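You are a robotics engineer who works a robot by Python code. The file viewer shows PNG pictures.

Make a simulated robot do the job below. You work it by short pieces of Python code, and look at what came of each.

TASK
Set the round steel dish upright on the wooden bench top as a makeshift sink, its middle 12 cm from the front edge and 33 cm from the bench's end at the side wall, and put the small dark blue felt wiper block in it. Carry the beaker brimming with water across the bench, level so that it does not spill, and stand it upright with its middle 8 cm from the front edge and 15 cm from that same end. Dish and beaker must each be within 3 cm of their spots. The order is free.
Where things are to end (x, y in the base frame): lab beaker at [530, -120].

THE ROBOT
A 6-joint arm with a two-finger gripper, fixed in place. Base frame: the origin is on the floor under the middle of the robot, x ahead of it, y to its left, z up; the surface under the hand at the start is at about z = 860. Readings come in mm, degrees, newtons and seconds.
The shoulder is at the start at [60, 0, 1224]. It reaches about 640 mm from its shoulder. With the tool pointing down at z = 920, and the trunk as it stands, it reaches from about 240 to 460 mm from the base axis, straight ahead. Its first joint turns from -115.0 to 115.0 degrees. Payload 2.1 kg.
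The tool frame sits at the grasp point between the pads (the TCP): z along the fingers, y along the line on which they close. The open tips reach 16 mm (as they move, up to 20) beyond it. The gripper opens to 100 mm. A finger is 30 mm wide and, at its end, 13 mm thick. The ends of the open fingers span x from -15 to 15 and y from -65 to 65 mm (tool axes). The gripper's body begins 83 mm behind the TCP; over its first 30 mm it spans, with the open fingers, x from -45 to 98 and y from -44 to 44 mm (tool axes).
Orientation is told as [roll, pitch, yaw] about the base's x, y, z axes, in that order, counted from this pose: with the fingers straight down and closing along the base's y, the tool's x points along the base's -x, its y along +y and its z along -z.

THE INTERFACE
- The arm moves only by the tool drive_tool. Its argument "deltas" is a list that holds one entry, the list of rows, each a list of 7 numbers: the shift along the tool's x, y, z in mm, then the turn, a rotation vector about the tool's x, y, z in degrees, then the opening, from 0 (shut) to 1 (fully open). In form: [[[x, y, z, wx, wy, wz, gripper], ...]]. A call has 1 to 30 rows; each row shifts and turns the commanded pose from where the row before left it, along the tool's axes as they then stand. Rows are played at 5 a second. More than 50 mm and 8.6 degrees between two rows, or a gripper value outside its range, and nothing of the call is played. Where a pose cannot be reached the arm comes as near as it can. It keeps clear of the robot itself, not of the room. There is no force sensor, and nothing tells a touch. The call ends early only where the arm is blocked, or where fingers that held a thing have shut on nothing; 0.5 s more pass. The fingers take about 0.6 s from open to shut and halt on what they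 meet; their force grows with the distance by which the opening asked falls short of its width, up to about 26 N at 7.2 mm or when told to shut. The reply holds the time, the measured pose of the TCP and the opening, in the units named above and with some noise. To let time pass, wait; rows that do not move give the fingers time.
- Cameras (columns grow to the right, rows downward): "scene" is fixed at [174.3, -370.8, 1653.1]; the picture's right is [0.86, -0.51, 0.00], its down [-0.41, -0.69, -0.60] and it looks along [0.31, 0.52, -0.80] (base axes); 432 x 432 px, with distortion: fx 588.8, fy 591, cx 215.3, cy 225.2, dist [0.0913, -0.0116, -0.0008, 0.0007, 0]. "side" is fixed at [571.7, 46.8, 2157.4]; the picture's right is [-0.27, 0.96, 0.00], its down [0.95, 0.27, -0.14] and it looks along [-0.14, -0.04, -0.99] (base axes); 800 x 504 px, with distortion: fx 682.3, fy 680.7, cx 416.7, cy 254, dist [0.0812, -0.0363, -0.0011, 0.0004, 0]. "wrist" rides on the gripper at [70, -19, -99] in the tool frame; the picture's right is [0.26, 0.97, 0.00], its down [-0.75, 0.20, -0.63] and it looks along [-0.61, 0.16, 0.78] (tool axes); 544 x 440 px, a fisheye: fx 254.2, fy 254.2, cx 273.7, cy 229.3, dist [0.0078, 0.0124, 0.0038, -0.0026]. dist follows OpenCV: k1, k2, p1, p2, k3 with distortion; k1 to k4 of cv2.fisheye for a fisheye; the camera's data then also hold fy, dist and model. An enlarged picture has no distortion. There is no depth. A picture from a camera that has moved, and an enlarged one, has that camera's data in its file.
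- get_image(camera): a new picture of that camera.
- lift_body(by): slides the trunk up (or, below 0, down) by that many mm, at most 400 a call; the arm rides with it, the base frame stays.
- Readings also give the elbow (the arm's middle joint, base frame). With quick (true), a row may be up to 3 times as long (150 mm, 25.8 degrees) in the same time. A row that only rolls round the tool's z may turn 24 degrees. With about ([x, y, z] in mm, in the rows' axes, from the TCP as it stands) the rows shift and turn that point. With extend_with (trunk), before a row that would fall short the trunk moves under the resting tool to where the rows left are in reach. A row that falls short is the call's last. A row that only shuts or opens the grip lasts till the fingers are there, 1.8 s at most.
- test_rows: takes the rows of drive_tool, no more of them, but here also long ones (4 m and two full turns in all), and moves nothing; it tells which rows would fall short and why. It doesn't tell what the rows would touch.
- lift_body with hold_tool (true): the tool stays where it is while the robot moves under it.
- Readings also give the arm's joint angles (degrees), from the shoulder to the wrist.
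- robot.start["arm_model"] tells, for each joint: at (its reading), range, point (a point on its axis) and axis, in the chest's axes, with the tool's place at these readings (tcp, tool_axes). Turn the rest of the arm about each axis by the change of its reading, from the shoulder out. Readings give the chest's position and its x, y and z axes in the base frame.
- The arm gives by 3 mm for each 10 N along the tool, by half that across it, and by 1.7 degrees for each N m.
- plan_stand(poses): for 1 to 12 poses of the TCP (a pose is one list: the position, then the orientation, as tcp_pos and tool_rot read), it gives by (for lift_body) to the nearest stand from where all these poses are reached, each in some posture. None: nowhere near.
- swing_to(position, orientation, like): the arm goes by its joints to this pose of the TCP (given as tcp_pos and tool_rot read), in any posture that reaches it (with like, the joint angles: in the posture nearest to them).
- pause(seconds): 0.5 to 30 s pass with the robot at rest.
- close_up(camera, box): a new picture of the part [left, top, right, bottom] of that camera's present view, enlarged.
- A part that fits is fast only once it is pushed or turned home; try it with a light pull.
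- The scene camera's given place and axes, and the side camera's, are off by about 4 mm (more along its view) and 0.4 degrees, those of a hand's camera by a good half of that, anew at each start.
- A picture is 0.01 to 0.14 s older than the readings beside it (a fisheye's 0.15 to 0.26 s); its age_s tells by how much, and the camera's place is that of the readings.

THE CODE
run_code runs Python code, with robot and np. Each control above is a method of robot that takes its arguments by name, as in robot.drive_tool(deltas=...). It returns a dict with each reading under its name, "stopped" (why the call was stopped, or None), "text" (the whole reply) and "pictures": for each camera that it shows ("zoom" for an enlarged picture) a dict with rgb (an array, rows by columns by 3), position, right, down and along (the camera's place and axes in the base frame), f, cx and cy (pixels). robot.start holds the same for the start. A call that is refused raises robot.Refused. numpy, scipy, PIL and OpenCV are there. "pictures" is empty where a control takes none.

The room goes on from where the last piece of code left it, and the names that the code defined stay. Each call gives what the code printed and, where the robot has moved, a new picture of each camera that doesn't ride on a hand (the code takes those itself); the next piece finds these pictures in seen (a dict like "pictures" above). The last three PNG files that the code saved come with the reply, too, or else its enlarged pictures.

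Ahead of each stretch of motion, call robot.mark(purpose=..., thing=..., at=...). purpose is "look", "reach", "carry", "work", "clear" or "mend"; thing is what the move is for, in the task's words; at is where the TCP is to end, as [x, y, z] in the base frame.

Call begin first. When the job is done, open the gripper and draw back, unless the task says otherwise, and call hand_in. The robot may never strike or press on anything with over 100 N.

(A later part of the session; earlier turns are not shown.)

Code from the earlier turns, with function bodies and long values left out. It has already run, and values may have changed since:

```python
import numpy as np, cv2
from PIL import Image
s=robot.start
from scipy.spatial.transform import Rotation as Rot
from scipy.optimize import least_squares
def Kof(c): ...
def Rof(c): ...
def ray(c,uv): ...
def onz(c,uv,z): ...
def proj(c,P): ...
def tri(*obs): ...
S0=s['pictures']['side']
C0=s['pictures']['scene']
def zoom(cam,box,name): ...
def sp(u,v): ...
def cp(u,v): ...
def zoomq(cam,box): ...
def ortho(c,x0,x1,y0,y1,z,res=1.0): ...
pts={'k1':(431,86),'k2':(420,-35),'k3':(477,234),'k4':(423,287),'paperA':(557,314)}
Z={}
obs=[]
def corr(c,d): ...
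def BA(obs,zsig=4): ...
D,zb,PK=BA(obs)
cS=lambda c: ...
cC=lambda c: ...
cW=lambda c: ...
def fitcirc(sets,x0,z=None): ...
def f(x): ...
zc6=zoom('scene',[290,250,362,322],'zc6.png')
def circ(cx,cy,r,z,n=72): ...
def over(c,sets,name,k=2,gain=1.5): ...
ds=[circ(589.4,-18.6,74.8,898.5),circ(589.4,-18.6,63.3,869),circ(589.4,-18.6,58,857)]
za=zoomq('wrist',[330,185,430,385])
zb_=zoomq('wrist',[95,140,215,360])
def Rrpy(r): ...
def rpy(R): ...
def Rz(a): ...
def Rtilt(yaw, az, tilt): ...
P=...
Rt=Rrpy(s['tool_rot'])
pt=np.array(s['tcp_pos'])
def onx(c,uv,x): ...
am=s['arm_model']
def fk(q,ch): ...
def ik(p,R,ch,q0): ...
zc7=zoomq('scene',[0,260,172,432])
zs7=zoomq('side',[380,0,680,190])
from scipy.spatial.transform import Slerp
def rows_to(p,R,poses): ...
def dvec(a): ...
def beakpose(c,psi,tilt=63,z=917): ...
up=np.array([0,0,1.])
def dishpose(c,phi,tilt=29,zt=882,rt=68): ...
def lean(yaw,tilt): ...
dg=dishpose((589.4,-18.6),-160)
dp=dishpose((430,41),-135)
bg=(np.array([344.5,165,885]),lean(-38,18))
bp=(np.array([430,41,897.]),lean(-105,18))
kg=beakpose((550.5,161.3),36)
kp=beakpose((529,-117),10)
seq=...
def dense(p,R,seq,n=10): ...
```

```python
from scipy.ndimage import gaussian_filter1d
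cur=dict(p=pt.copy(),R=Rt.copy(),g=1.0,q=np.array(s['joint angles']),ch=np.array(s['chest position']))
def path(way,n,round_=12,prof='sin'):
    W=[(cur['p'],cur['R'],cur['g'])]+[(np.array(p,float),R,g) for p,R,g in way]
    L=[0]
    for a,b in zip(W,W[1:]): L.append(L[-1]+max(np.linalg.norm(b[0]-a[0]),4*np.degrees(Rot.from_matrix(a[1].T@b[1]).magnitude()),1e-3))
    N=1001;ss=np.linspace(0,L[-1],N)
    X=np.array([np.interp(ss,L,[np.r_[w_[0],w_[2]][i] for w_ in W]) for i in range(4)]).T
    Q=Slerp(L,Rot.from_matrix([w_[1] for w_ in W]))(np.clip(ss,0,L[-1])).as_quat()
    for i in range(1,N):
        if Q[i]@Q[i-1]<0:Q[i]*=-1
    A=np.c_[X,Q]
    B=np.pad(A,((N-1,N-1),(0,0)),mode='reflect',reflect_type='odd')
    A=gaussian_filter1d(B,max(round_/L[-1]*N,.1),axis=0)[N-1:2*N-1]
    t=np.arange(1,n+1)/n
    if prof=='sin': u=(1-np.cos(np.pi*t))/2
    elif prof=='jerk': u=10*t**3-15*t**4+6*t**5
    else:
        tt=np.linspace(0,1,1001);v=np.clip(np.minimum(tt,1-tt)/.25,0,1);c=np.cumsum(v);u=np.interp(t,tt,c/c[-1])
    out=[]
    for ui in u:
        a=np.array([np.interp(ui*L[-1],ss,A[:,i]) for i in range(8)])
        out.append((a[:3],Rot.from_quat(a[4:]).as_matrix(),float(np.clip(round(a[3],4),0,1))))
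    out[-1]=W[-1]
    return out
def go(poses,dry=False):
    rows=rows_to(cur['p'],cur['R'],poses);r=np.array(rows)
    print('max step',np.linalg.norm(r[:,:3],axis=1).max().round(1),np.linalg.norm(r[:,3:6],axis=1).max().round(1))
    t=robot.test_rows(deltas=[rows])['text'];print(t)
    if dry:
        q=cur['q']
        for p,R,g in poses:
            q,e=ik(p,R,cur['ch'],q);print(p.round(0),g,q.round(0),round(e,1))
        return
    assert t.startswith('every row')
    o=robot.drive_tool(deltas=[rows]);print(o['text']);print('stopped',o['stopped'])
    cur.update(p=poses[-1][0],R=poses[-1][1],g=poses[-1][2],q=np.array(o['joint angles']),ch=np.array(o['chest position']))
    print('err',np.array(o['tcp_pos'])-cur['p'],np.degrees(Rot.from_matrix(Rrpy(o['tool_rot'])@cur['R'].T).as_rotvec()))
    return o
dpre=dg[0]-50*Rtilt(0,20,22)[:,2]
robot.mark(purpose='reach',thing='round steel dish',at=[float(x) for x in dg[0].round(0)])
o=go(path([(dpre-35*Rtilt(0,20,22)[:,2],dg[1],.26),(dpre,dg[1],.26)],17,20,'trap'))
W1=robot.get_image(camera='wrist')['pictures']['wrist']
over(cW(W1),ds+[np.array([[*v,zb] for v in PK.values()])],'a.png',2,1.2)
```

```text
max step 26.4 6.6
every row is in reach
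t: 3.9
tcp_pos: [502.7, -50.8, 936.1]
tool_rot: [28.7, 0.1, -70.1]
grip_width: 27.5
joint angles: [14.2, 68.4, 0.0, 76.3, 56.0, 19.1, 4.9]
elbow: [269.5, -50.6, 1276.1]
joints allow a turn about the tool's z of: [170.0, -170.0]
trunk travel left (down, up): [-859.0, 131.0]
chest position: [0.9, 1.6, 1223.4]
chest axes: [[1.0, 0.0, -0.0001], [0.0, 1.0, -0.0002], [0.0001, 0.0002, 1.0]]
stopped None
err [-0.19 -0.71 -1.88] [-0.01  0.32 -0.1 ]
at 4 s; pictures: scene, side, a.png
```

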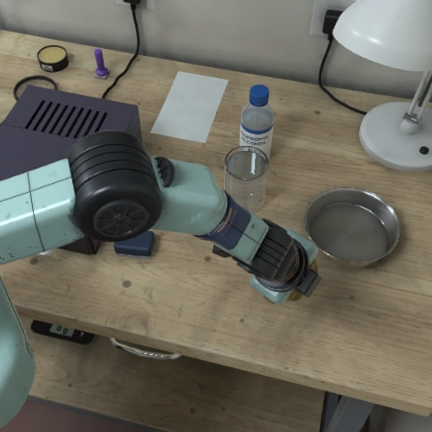

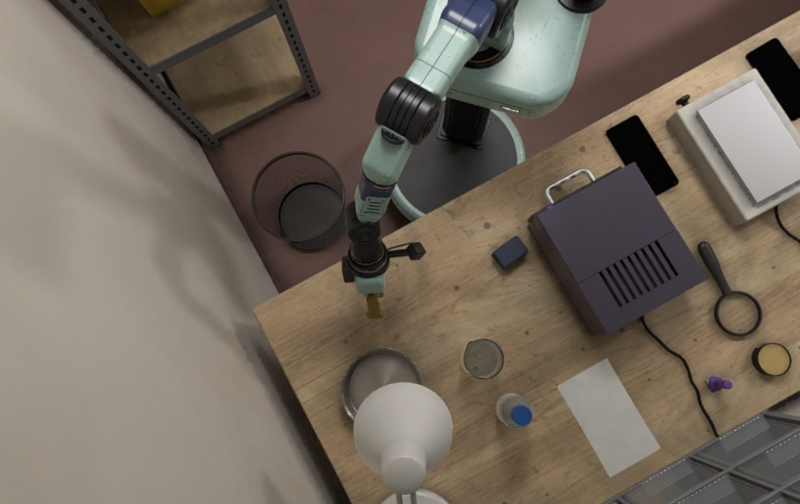

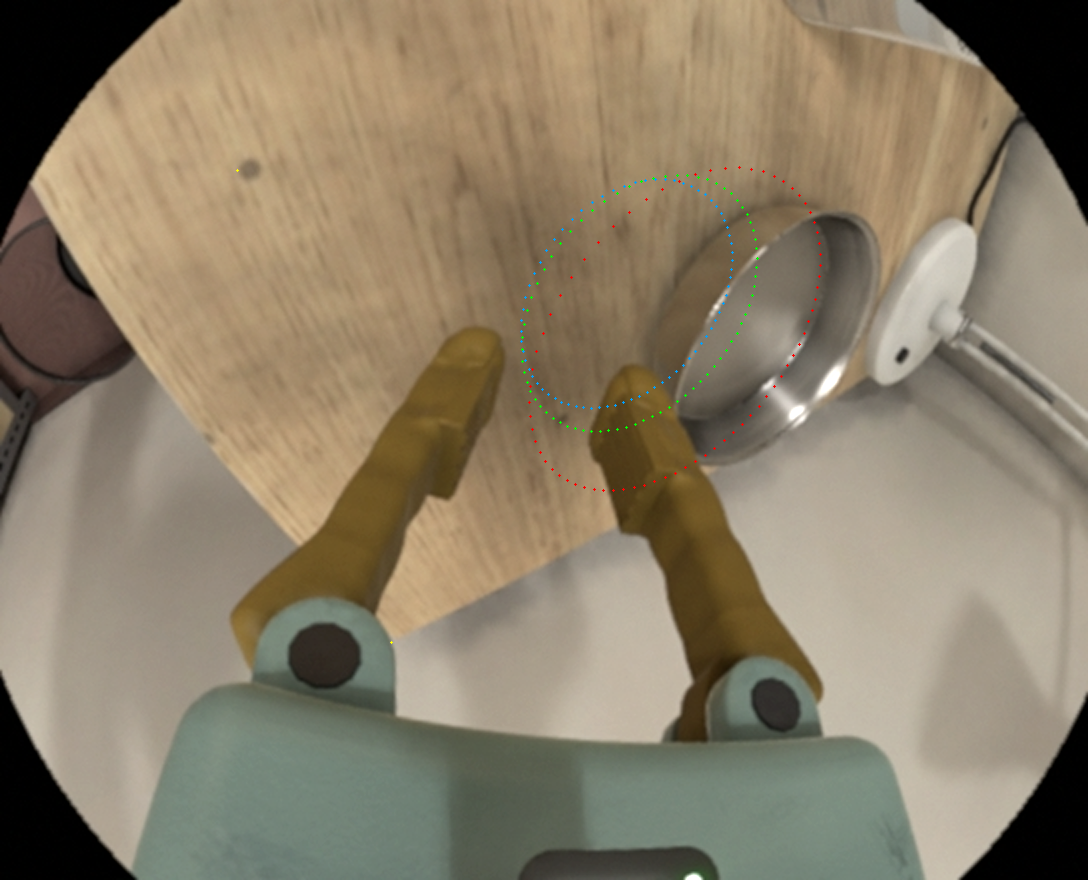

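```python
zs3b=zoomq('side',[310,335,450,430]);zc2b=zoomq('scene',[292,168,412,288])
W1=robot.get_image(camera='wrist')['pictures']['wrist']
print({a:b for a,b in W1.items() if a!='rgb'})
zw3=zoomq('wrist',[310,90,460,245])
over(zs3b,[],'a.png',1,1.4);over(zc2b,[],'b.png',2,1.4);over(zw3,[],'c.png',2,1.1)
```

```text
{'position': array([ 420.3,   -7.1, 1012.8]), 'right': array([0.71, 0.53, 0.47]), 'down': array([ 0.14, -0.75,  0.65]), 'along': array([ 0.69, -0.39, -0.6 ]), 'f': 254.2, 'cx': 273.7, 'cy': 229.3, 'fy': 254.2, 'dist': array([ 0.01,  0.01,  0.  , -0.  ]), 'model': 'fisheye', 'age_s': 0.183}
at 4 s; pictures: a.png, b.png, c.png
```

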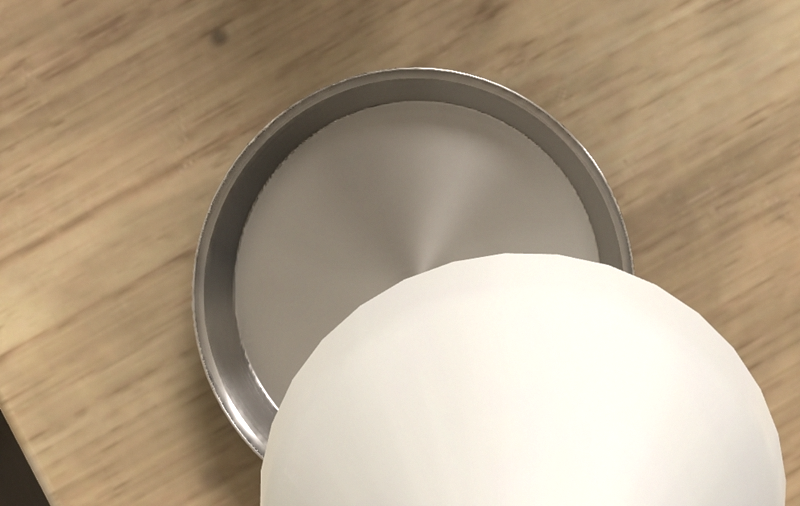

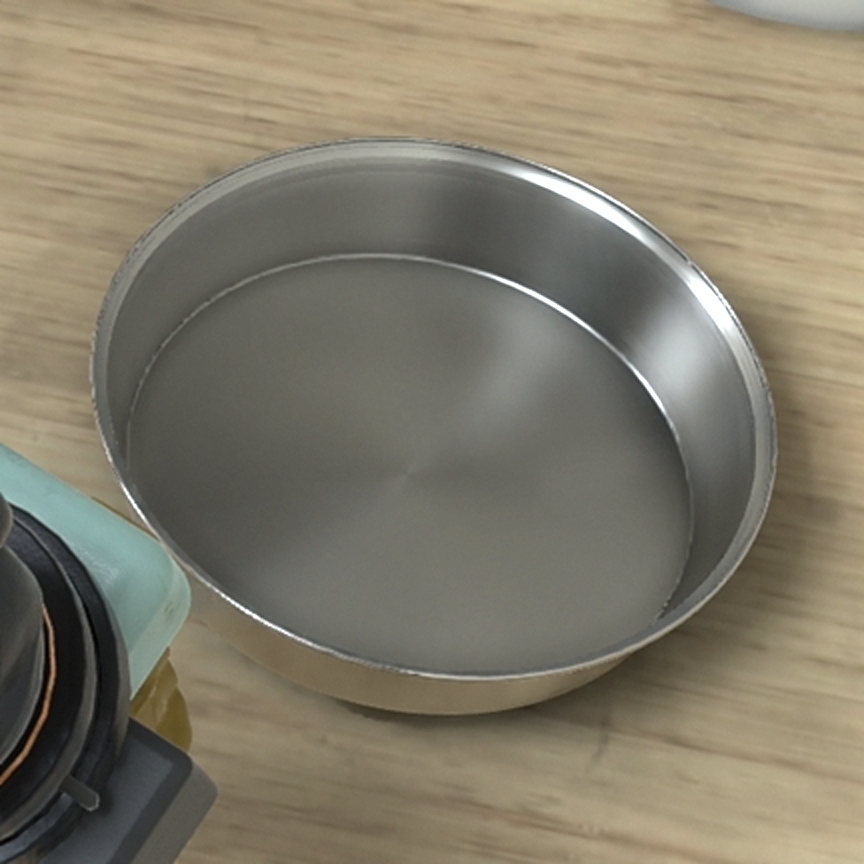

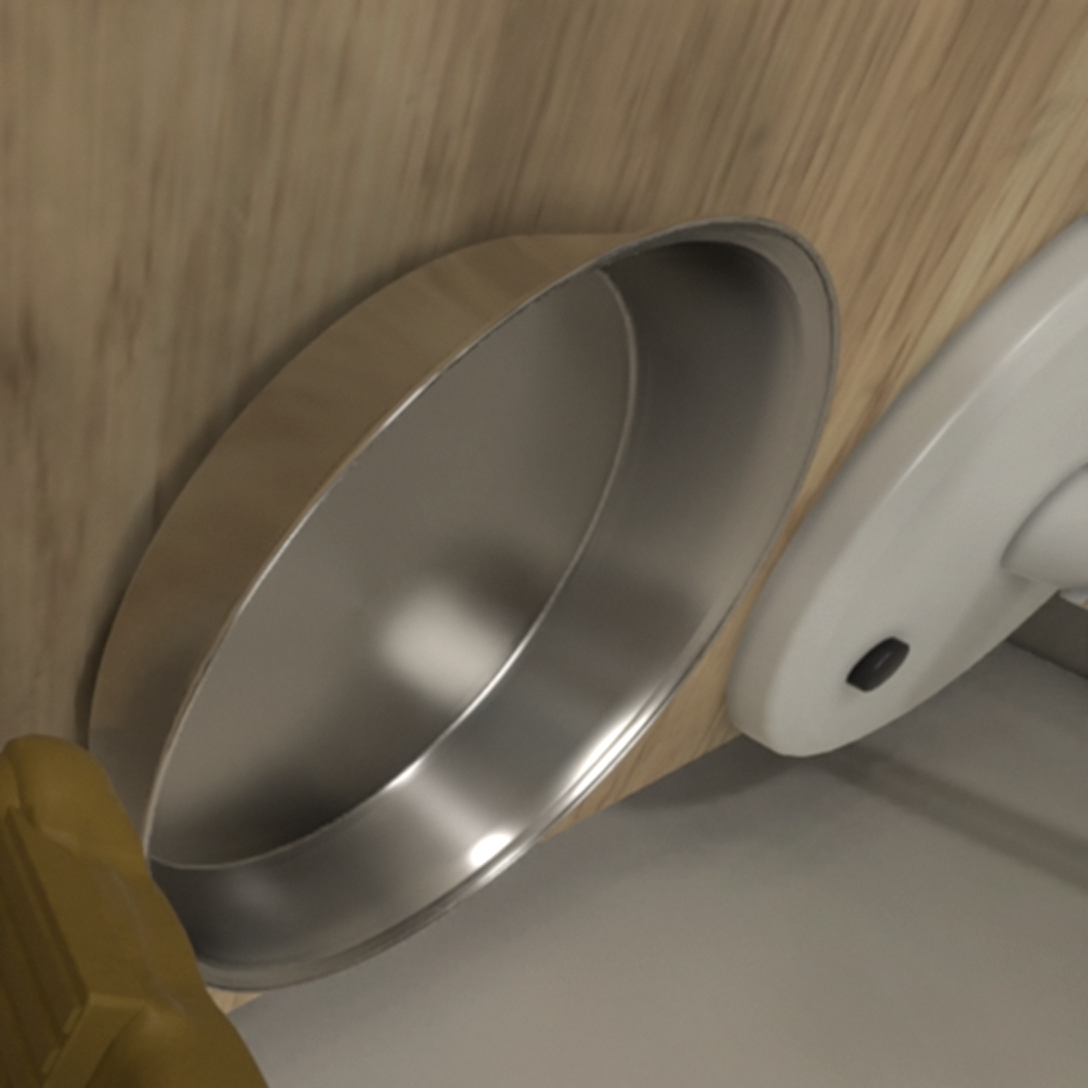

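```python
pts['k7']=onz(cS(zs3b),(219,37),zb)[:2]
S1=seen['side'];C1=seen['scene']
print(pts['k7'],onz(cC(zc6),cp(1107,843),zb))
tiles=[]
for k in ('k2','k7','corner'):
    p=pts[k];uv=proj(W1,[*p,zb]);h=45
    z=zoomq('wrist',[uv[0]-h,uv[1]-h,uv[0]+h,uv[1]+h]);Z['w1',k]=z;print(z['position'],z['along'].tolist())
    tiles.append(z['rgb'])
Image.fromarray(np.hstack(tiles)).save('a.png')
d=np.abs(S1['rgb'].astype(int)-S0['rgb']).max(2);Image.fromarray(np.clip(d*4,0,255).astype(np.uint8)).save('b.png')
rimS=[(415,67),(192,290),(633,265),(258,133),(571,133),(258,449)]
rimC=[sp(*a) for a in [(90,375),(390,136),(777,445),(460,679),(200,190),(650,225),(250,617),(700,608)]]
rimW=[sp(*a) for a in [(730,215),(839,325),(260,989),(400,405),(240,600),(600,262),(690,672),(480,885),(800,497)]]
print(fitcirc([(cS(zs3b),rimS),(cC(zc2b),rimC)],[650,0,75,900]),fitcirc([(cW(zw3),rimW)],[650,0,75],898.5))
```

```text
[588.36 -86.53] [588.69 -86.03 857.09]
[ 420.3   -7.1 1012.8] [0.6925, -0.3933, -0.6048]
[ 420.3   -7.1 1012.8] [0.6925, -0.3933, -0.6048]
[ 420.3   -7.1 1012.8] [0.6925, -0.3933, -0.6048]
(array([651.19,   5.13,  74.77, 898.93]), np.float64(1.0443377265280276)) (array([656.91,   8.01,  75.53]), np.float64(1.5839818574650053))
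at 4 s; pictures: a.png, b.png
```

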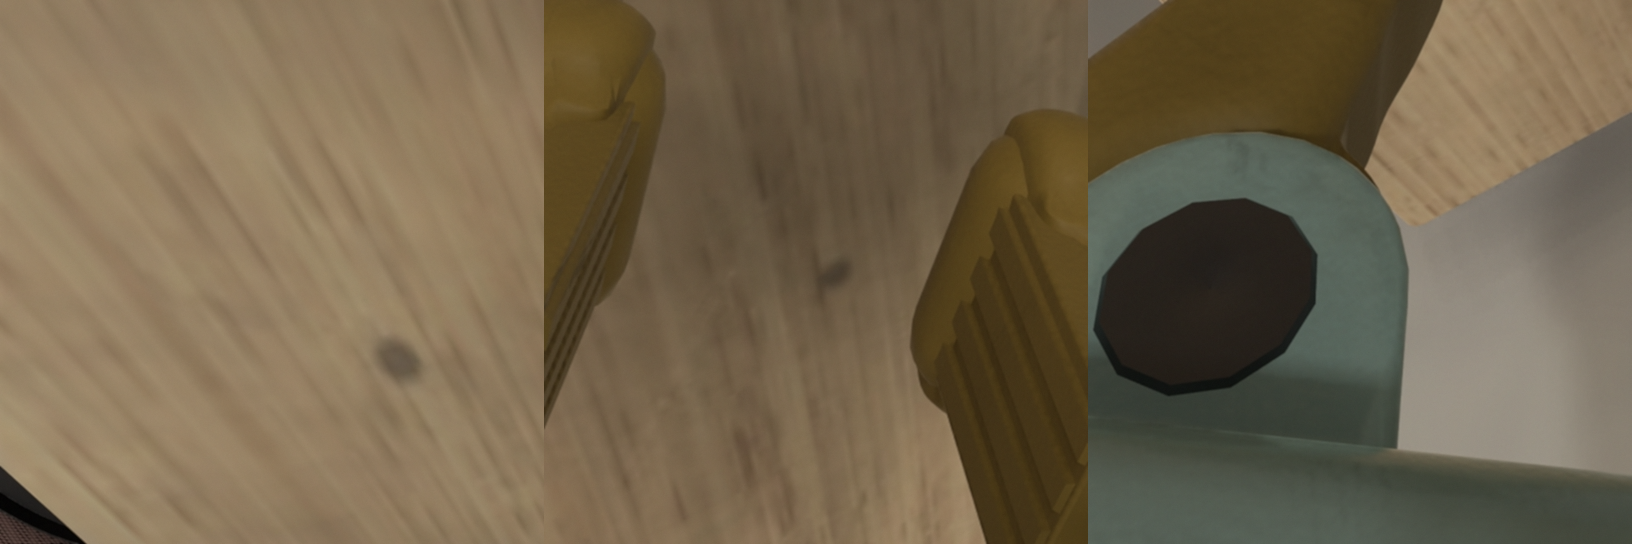

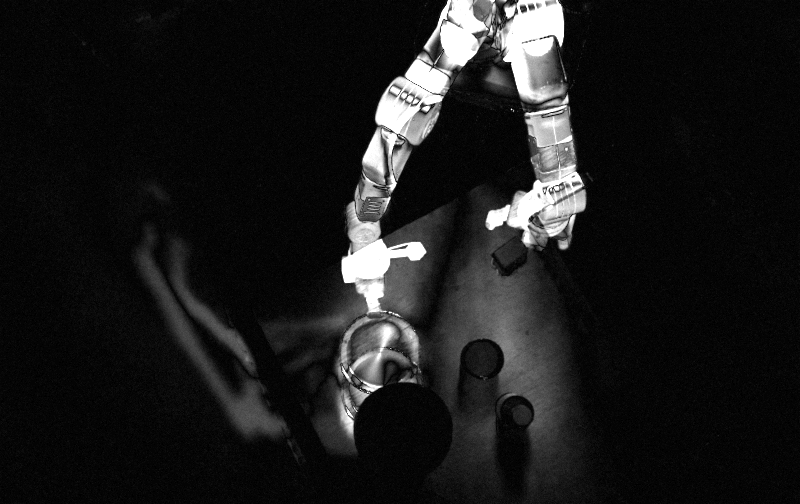

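```python
def addobs(name,full,zc_,k,uv):
    P_=np.array(zc_['position'])+300*ray(zc_,uv)[0]
    c=dict(full)
    for a in('position','right','down','along'):c[a]=zc_[a]
    obs.append((name,c,k,proj(c,P_)))
addobs('wrist',W1,Z['w1','k2'],'k2',(398,359));addobs('wrist',W1,Z['w1','k7'],'k7',(836-544,272));addobs('wrist',W1,Z['w1','corner'],'corner',(1417-1088,226))
addobs('side',S0,zs3b,'k7',(219,37));addobs('scene',C0,zc6,'k7',cp(1107,843))
def BA(obs,zsig=4):
    ks=sorted({o[2] for o in obs});cn=['side','scene','wrist']
    views=sorted({tuple(o[1]['position']) for o in obs if o[0]=='wrist'})
    n0=19+2*len(ks)
    x0=np.r_[np.zeros(18),860,np.concatenate([pts[k] for k in ks]),np.zeros(6*len(views))]
    def f(x):
        r=[]
        for n,c,k,uv in obs:
            i=cn.index(n);j=ks.index(k);d=x[6*i:6*i+6]
            if n=='wrist':
                m=views.index(tuple(c['position']));d=d+x[n0+6*m:n0+6*m+6]
            r+=list((proj(corr(c,d),[x[19+2*j],x[20+2*j],x[18]])-uv)/(0.8 if k=='corner' else 0.2))
        r+=list(x[:6]/[3,3,6,.3,.3,.3])+list(x[6:12]/[3,3,6,.3,.3,.3])+list(x[12:18]/[2,2,3,.2,.2,.2])+[(x[18]-860)/zsig]
        r+=list(x[n0:]/np.tile([.6,.6,.6,.1,.1,.1],len(views)))
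        return np.array(r)
    o=least_squares(f,x0)
    sd=np.sqrt(np.diag(np.linalg.inv(o.jac.T@o.jac)))
    print('cost',o.cost,'z',o.x[18],sd[18]);print(o.x[:18].reshape(3,6));print(o.x[n0:].reshape(-1,6))
    for j,k in enumerate(ks):print(k,o.x[19+2*j:21+2*j],sd[19+2*j:21+2*j])
    return {n:o.x[6*i:6*i+6] for i,n in enumerate(cn)},o.x[18],{k:o.x[19+2*j:21+2*j] for j,k in enumerate(ks)}
D,zb,PK=BA(obs)
print(fitcirc([(cS(zs3b),rimS),(cC(zc2b),rimC)],[650,0,75,900]))
dc=fitcirc([(cS(zs3b),rimS),(cC(zc2b),rimC),(cW(zw3),rimW)],[650,0,75,900]);print(dc,fitcirc([(cW(zw3),rimW)],[650,0,75],dc[0][3]))
```

```text
cost 5.536294308807625 z 857.6262867401206 2.1295007650629225
[[-0.74  0.57  1.95  0.17  0.03  0.02]
 [ 3.3   0.32 -0.65  0.34 -0.06  0.07]
 [-0.72  2.36 -2.36  0.09  0.04  0.04]]
[[ 0.14  0.15  0.09  0.01 -0.02 -0.  ]
 [-0.21  0.06 -0.19  0.02  0.03  0.01]]
corner [ 580.55 -274.58] [1.83 1.93]
k1 [435.87  86.25] [1.36 1.01]
k2 [424.79 -35.53] [1.25 1.  ]
k3 [481.46 235.53] [1.59 1.22]
k4 [426.88 286.32] [1.59 1.28]
k5 [303.22 110.05] [1.28 0.97]
k7 [591.39 -87.02] [1.59 1.23]
paperA [562.68 313.63] [1.84 1.46]
paperB [486.41 390.19] [1.85 1.59]
paperC [693.4  443.38] [2.29 1.9 ]
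paperD [617.08 519.86] [2.27 2.02]
(array([654.08,   4.59,  74.89, 899.36]), np.float64(1.127653780826364))
(array([654.  ,   4.84,  74.93, 899.77]), np.float64(2.0553677643181203)) (array([654.14,   5.55,  74.84]), np.float64(1.4997601083074699))
at 4 s; pictures: none, as the robot has not moved
```

```python
DC=(654.1,5.0);DT=(432,40)
dg=dishpose(DC,-168,31,882.5);dp=dishpose(DT,-135,31,882.5)
bg=(np.array([347,164.3,885.5]),lean(-38,18));bp=(np.array([432,40,897.5]),lean(-105,18))
kg=beakpose((553,160.8),36);kp=beakpose((531,-116.5),10)
seq=[('dpre',dg[0]-45*Rtilt(0,12,22)[:,2],dg[1]),('dg',*dg),('dl',dg[0]+35*up,dg[1]),('dl2',dp[0]+35*up,dp[1]),('dp',*dp),('dr',dp[0]-50*dp[1][:,2],dp[1]),
('bpre',bg[0]-60*bg[1][:,2],bg[1]),('bg',*bg),('bl',bg[0]-70*bg[1][:,2],bg[1]),('bl2',bp[0]+60*up,bp[1]),('bp',*bp),('br',bp[0]+60*up,bp[1]),
('kpre',kg[0]-80*kg[1][:,2],kg[1]),('kg',*kg),('kl',kg[0]+55*up,kg[1]),('kl2',kp[0]+55*up,kp[1]),('kp',*kp),('kr',kp[0]-110*kp[1][:,2],kp[1])]
for dz in (0,-110):
    ch=np.array([0.8,1.7,1223.4+dz]);q=cur['q'];print(dz)
    for k,p,R in dense(cur['p'],cur['R'],seq if dz else seq[:2]):
        q,e=ik(p,R,ch,q)
        if k: print('  ',k,p.round(0),q.round(0),round(e,1))
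print(robot.plan_stand(poses=[[float(x) for x in list(p)+list(rpy(R))] for p,R in (dg,dp,bg,bp,kg,kp)])['text'])
```

```text
0
   dpre [566. -14. 934.] [ 6. 82. -0. 48. 24. 23. 53.] 0.0
   dg [582. -10. 892.] [  5. 102.  -0.  16.  16.  31.  62.] 9.6
-110
   dpre [566. -14. 934.] [ 6. 61. -0. 58. 17. 32. 60.] 0.0
   dg [582. -10. 892.] [ 5. 74. -0. 42. 15. 34. 63.] 0.0
   dl [582. -10. 927.] [ 5. 69.  0. 44. 14. 38. 64.] 0.0
   dl2 [380. -12. 927.] [ 21.  32.   0. 122.  68.  31. -38.] 0.0
   dp [380. -12. 892.] [ 21.  40.   0. 121.  80.  29. -52.] 0.0
   dr [362. -30. 935.] [ 27.  29.   0. 125.  64.  33. -39.] 0.0
   bpre [362. 153. 943.] [-17.  49.  -0.  73.  16.  69.  48.] 0.0
   bg [347. 164. 886.] [-20.  55.  -0.  80.  18.  57.  46.] 0.0
   bl [364. 151. 952.] [-17.  48.  -0.  72.  15.  71.  48.] 0.0
   bl2 [432.  40. 958.] [ 4. 43.  0. 81. 22. 55. 88.] 0.0
   bp [432.  40. 898.] [ 4. 51. -0. 83. 25. 45. 83.] 0.0
   br [432.  40. 958.] [ 4. 43.  0. 81. 22. 55. 88.] 0.0
   kpre [495. 119. 953.] [ -0.  49.  -0. 113. 136.  49.  14.] 0.0
   kg [553. 161. 917.] [ -8.  65.   0.  85. 137.  39.  22.] 0.0
   kl [553. 161. 972.] [ -8.  54.   0.  90. 131.  34.  30.] 0.0
   kl2 [ 531. -116.  972.] [ 29.  50.  -0.  99. 123.  42.  29.] 0.0
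   kp [ 531. -116.  917.] [ 29.  62.  -0.  94. 129.  46.  21.] 0.0
   kr [ 434. -134.  967.] [ 43.  42.  -0. 124. 120.  55.  14.] 0.0
by: None
at 4 s; pictures: scene, side
```

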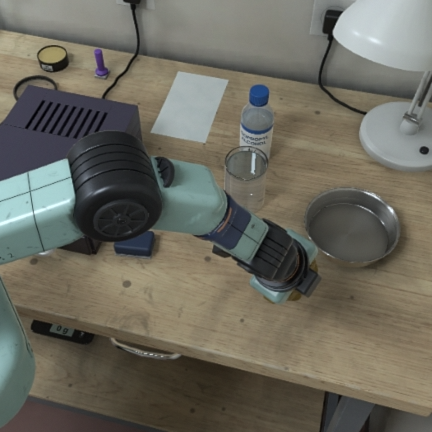

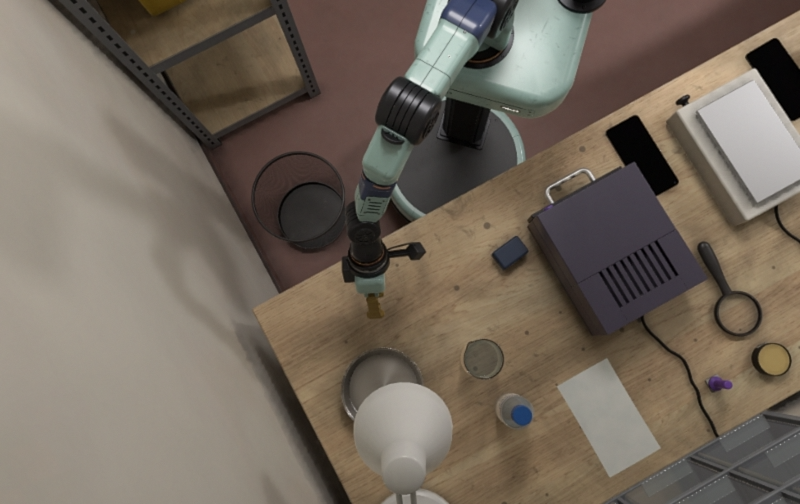

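```python
def ps(*L): return robot.plan_stand(poses=[[float(x) for x in list(p)+list(rpy(R))] for p,R in L])['by']
for k,v in dict(dg=dg,dp=dp,bg=bg,bp=bp,kg=kg,kp=kp).items():print(k,ps(v))
for phi,t in ((-175,31),(-175,33),(-172,35),(-172,38)):
    g_=dishpose(DC,phi,t,883);print(phi,t,ps(g_),ps(g_,dishpose(DT,-135,t,883),bg,bp,kg,kp),ik(*g_,np.array([.8,1.7,1123.4]),cur['q'])[0].round(0))
```

```text
dg None
dp 0.0
bg -100.0
bp -100.0
kg -200.0
kp -100.0
-175 31 None None [ 2. 74.  0. 47.  7. 29. 78.]
-175 33 None None [ 2. 71. -0. 53.  9. 23. 76.]
-172 35 -100.0 -100.0 [ 4. 70. -0. 56. 20. 20. 62.]
-172 38 -100.0 -100.0 [ 4. 69. -0. 62. 32. 14. 49.]
at 4 s; pictures: scene, side
```

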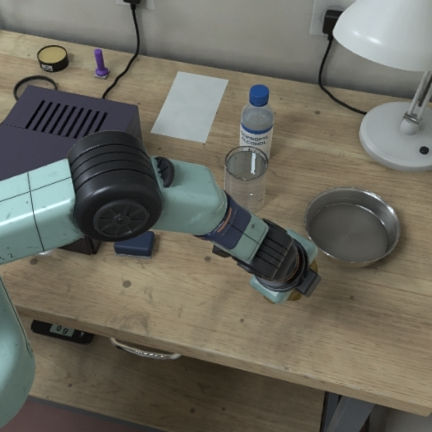

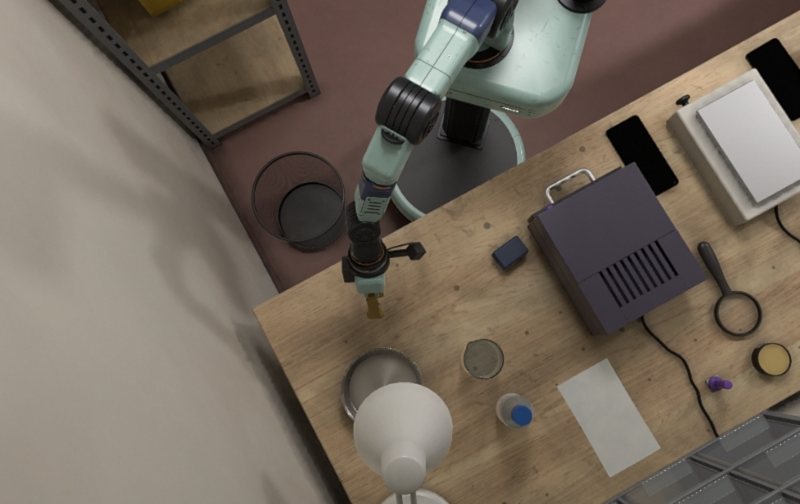

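```python
dg=dishpose(DC,-173,32,883.5);dp=dishpose(DT,-135,32,883.5)
robot.mark(purpose='reach',thing='round steel dish',at=[float(x) for x in dg[0].round(0)])
o=robot.lift_body(by=-110,hold_tool=True);print(o['text'])
cur.update(q=np.array(o['joint angles']),ch=np.array(o['chest position']))
e=np.array(o['tcp_pos'])-cur['p'];print(e)
if np.linalg.norm(e)<6:
    dpre=dg[0]-45*Rtilt(0,7,24)[:,2]
    o=go(path([(dpre,dg[1],.24)],6))
    W2=robot.get_image(camera='wrist')['pictures']['wrist']
    def dset(c): return [circ(*c,74.8,899.5),circ(*c,63.3,870),circ(*c,58,857.6)]
    over(cW(W2),dset(DC)+[np.array([[*v,zb] for v in PK.values()])],'a.png',2,1.2)
```

```text
t: 6.1
tcp_pos: [502.6, -50.2, 937.1]
tool_rot: [28.8, 0.1, -70.1]
grip_width: 27.5
joint angles: [14.2, 48.2, 0.0, 82.7, 34.0, 29.1, 28.9]
elbow: [236.1, -44.3, 1237.0]
trunk travel left (down, up): [-749.0, 241.0]
chest position: [-0.0, 0.0, 1115.3]
chest axes: [[1.0, 0.0, 0.0], [0.0, 1.0, -0.0001], [0.0, 0.0001, 1.0]]
[-0.29 -0.11 -0.88]
max step 18.6 3.3
every row is in reach
t: 7.7
tcp_pos: [563.0, -6.8, 933.1]
tool_rot: [32.0, 0.2, -83.2]
grip_width: 24.4
joint angles: [3.1, 58.7, 0.0, 64.3, 12.4, 25.9, 70.5]
elbow: [261.7, -12.6, 1202.9]
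joints allow a turn about the tool's z of: [100.0, -240.0]
trunk travel left (down, up): [-749.0, 241.0]
chest position: [-0.0, -0.1, 1115.3]
chest axes: [[1.0, 0.0, 0.0], [0.0, 1.0, -0.0001], [0.0, 0.0001, 1.0]]
stopped None
err [ 0.35 -0.57 -0.84] [ 0.2   0.02 -0.2 ]
at 8 s; pictures: scene, side, a.png
```

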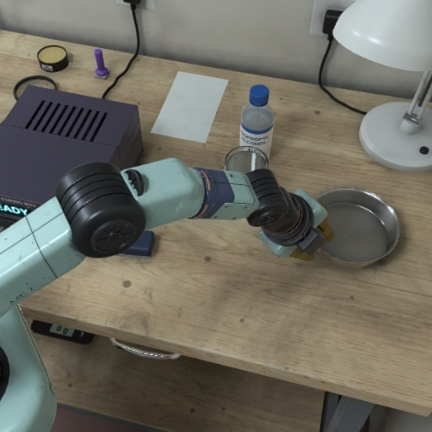

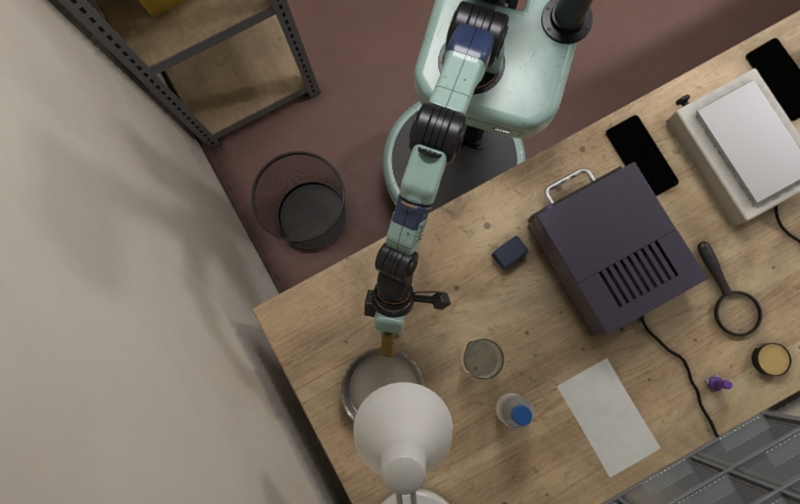

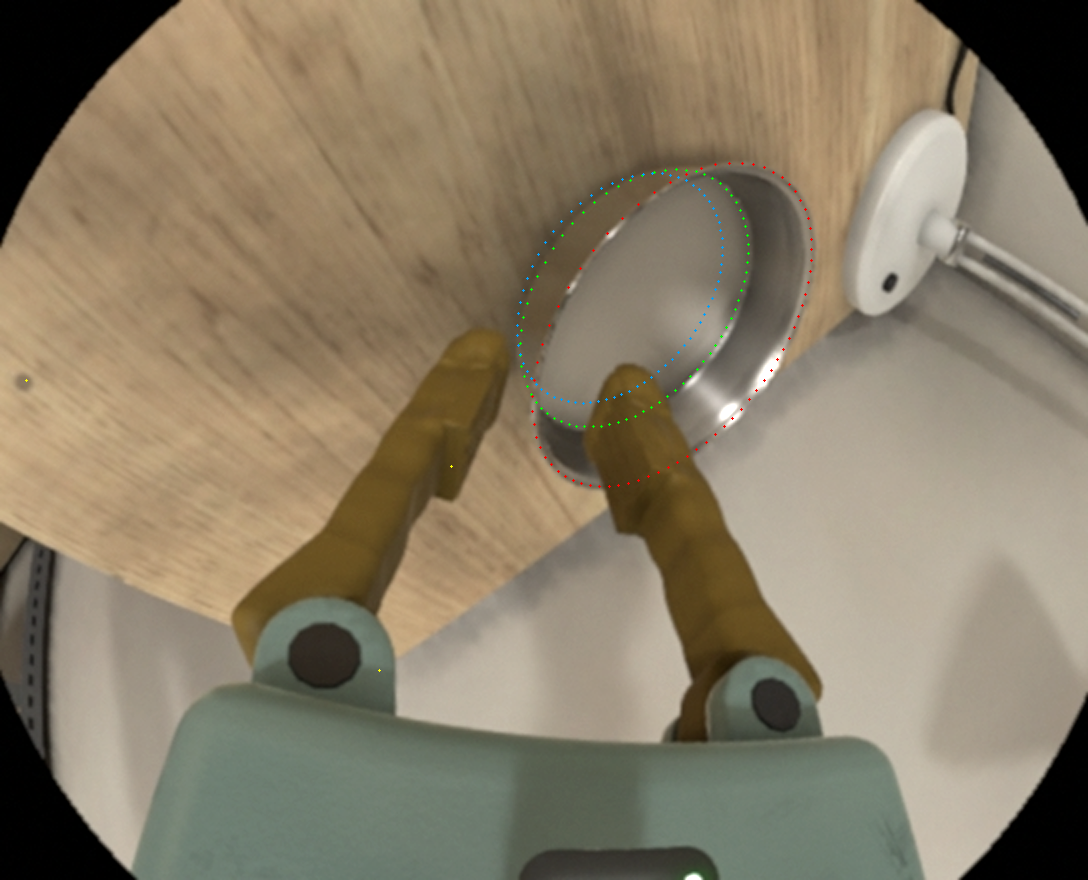

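```python
o=go(path([(dg[0],dg[1],.24)],6)+[(dg[0],dg[1],0.0)])
W3=robot.get_image(camera='wrist')['pictures']['wrist']
over(cW(W3),dset(DC),'a.png',2,1.2)
z=zoomq('wrist',[210,140,350,290]);over(cW(z),dset(DC),'b.png',2,1.4)
```

```text
max step 11.2 0.0
every row is in reach
t: 10.0
tcp_pos: [581.1, -2.7, 891.4]
tool_rot: [31.9, 0.1, -83.1]
grip_width: 4.4
joint angles: [2.6, 72.3, 0.0, 47.9, 10.6, 28.7, 72.7]
elbow: [274.9, -11.4, 1155.0]
joints allow a turn about the tool's z of: [100.0, -240.0]
trunk travel left (down, up): [-749.0, 241.0]
chest position: [0.3, 0.2, 1115.3]
chest axes: [[1.0, 0.0001, -0.0003], [-0.0001, 1.0, -0.0004], [0.0003, 0.0004, 1.0]]
stopped None
err [ 0.28  1.3  -1.43] [ 0.09  0.11 -0.1 ]
at 10 s; pictures: scene, side, a.png, b.png
```

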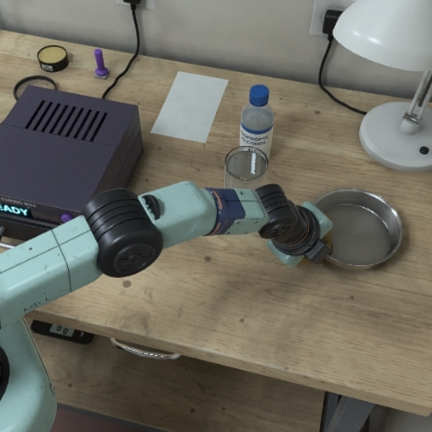

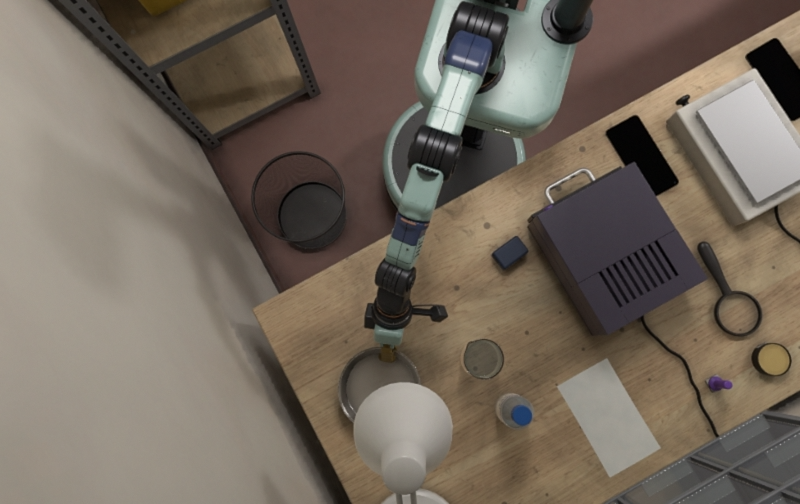

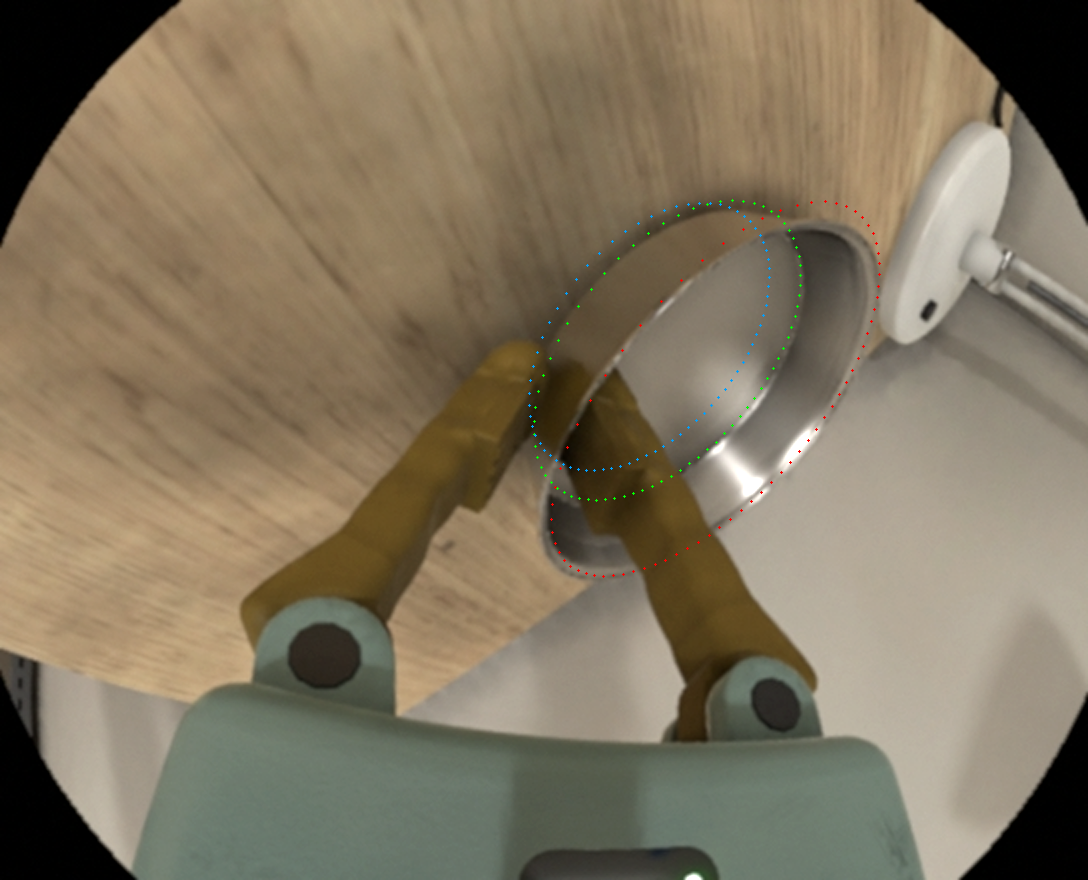

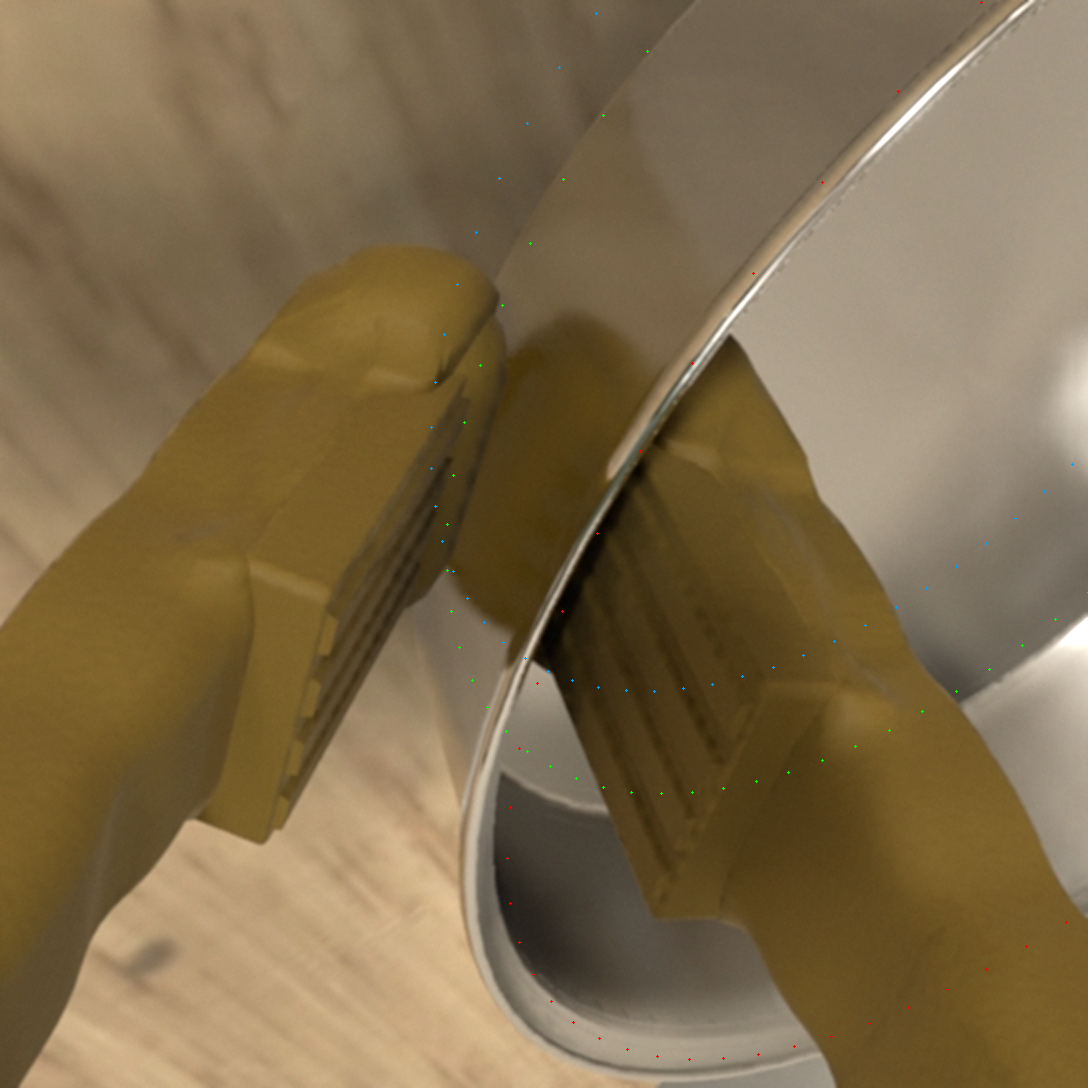

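```python
robot.mark(purpose='carry',thing='round steel dish',at=[float(x) for x in dp[0].round(0)])
def dmid(f,h):
    c=np.array(DC)*(1-f)+np.array(DT)*f;p,R=dishpose(c,-173+38*f,32,883.5);return (p+h*up,R,0.)
o=go(path([dmid(0,36),dmid(.3,38),dmid(.6,38),dmid(.9,36),dmid(1,22)],18,10,'trap'))
W4=robot.get_image(camera='wrist')['pictures']['wrist']
dd=[a+22*up for a in dset(DT)]
over(cW(W4),dd,'a.png',2,1.2)
uv=proj(S0,[*DT,915]);zs8=zoomq('side',[uv[0]-80,uv[1]-55,uv[0]+80,uv[1]+55]);over(cS(zs8),dd,'b.png',2,1.4)
uv=proj(C0,[*DT,915]);zc8=zoomq('scene',[uv[0]-70,uv[1]-70,uv[0]+70,uv[1]+70]);over(cC(zc8),dd,'c.png',2,1.4)
```

```text
max step 17.9 3.5
every row is in reach
t: 14.0
tcp_pos: [380.3, -13.0, 911.0]
tool_rot: [31.8, 0.2, -45.2]
grip_width: 4.6
joint angles: [21.6, 36.1, 0.0, 122.0, 75.8, 30.1, -46.5]
elbow: [202.2, -55.0, 1274.5]
joints allow a turn about the tool's z of: [220.0, -120.0]
trunk travel left (down, up): [-749.0, 241.0]
chest position: [0.5, 0.0, 1115.3]
chest axes: [[1.0, 0.0, -0.0005], [0.0, 1.0, -0.0001], [0.0005, 0.0001, 1.0]]
stopped None
err [ 0.51 -0.79 -3.83] [ 0.    0.28 -0.2 ]
at 14 s; pictures: scene, side, a.png, b.png, c.png
```

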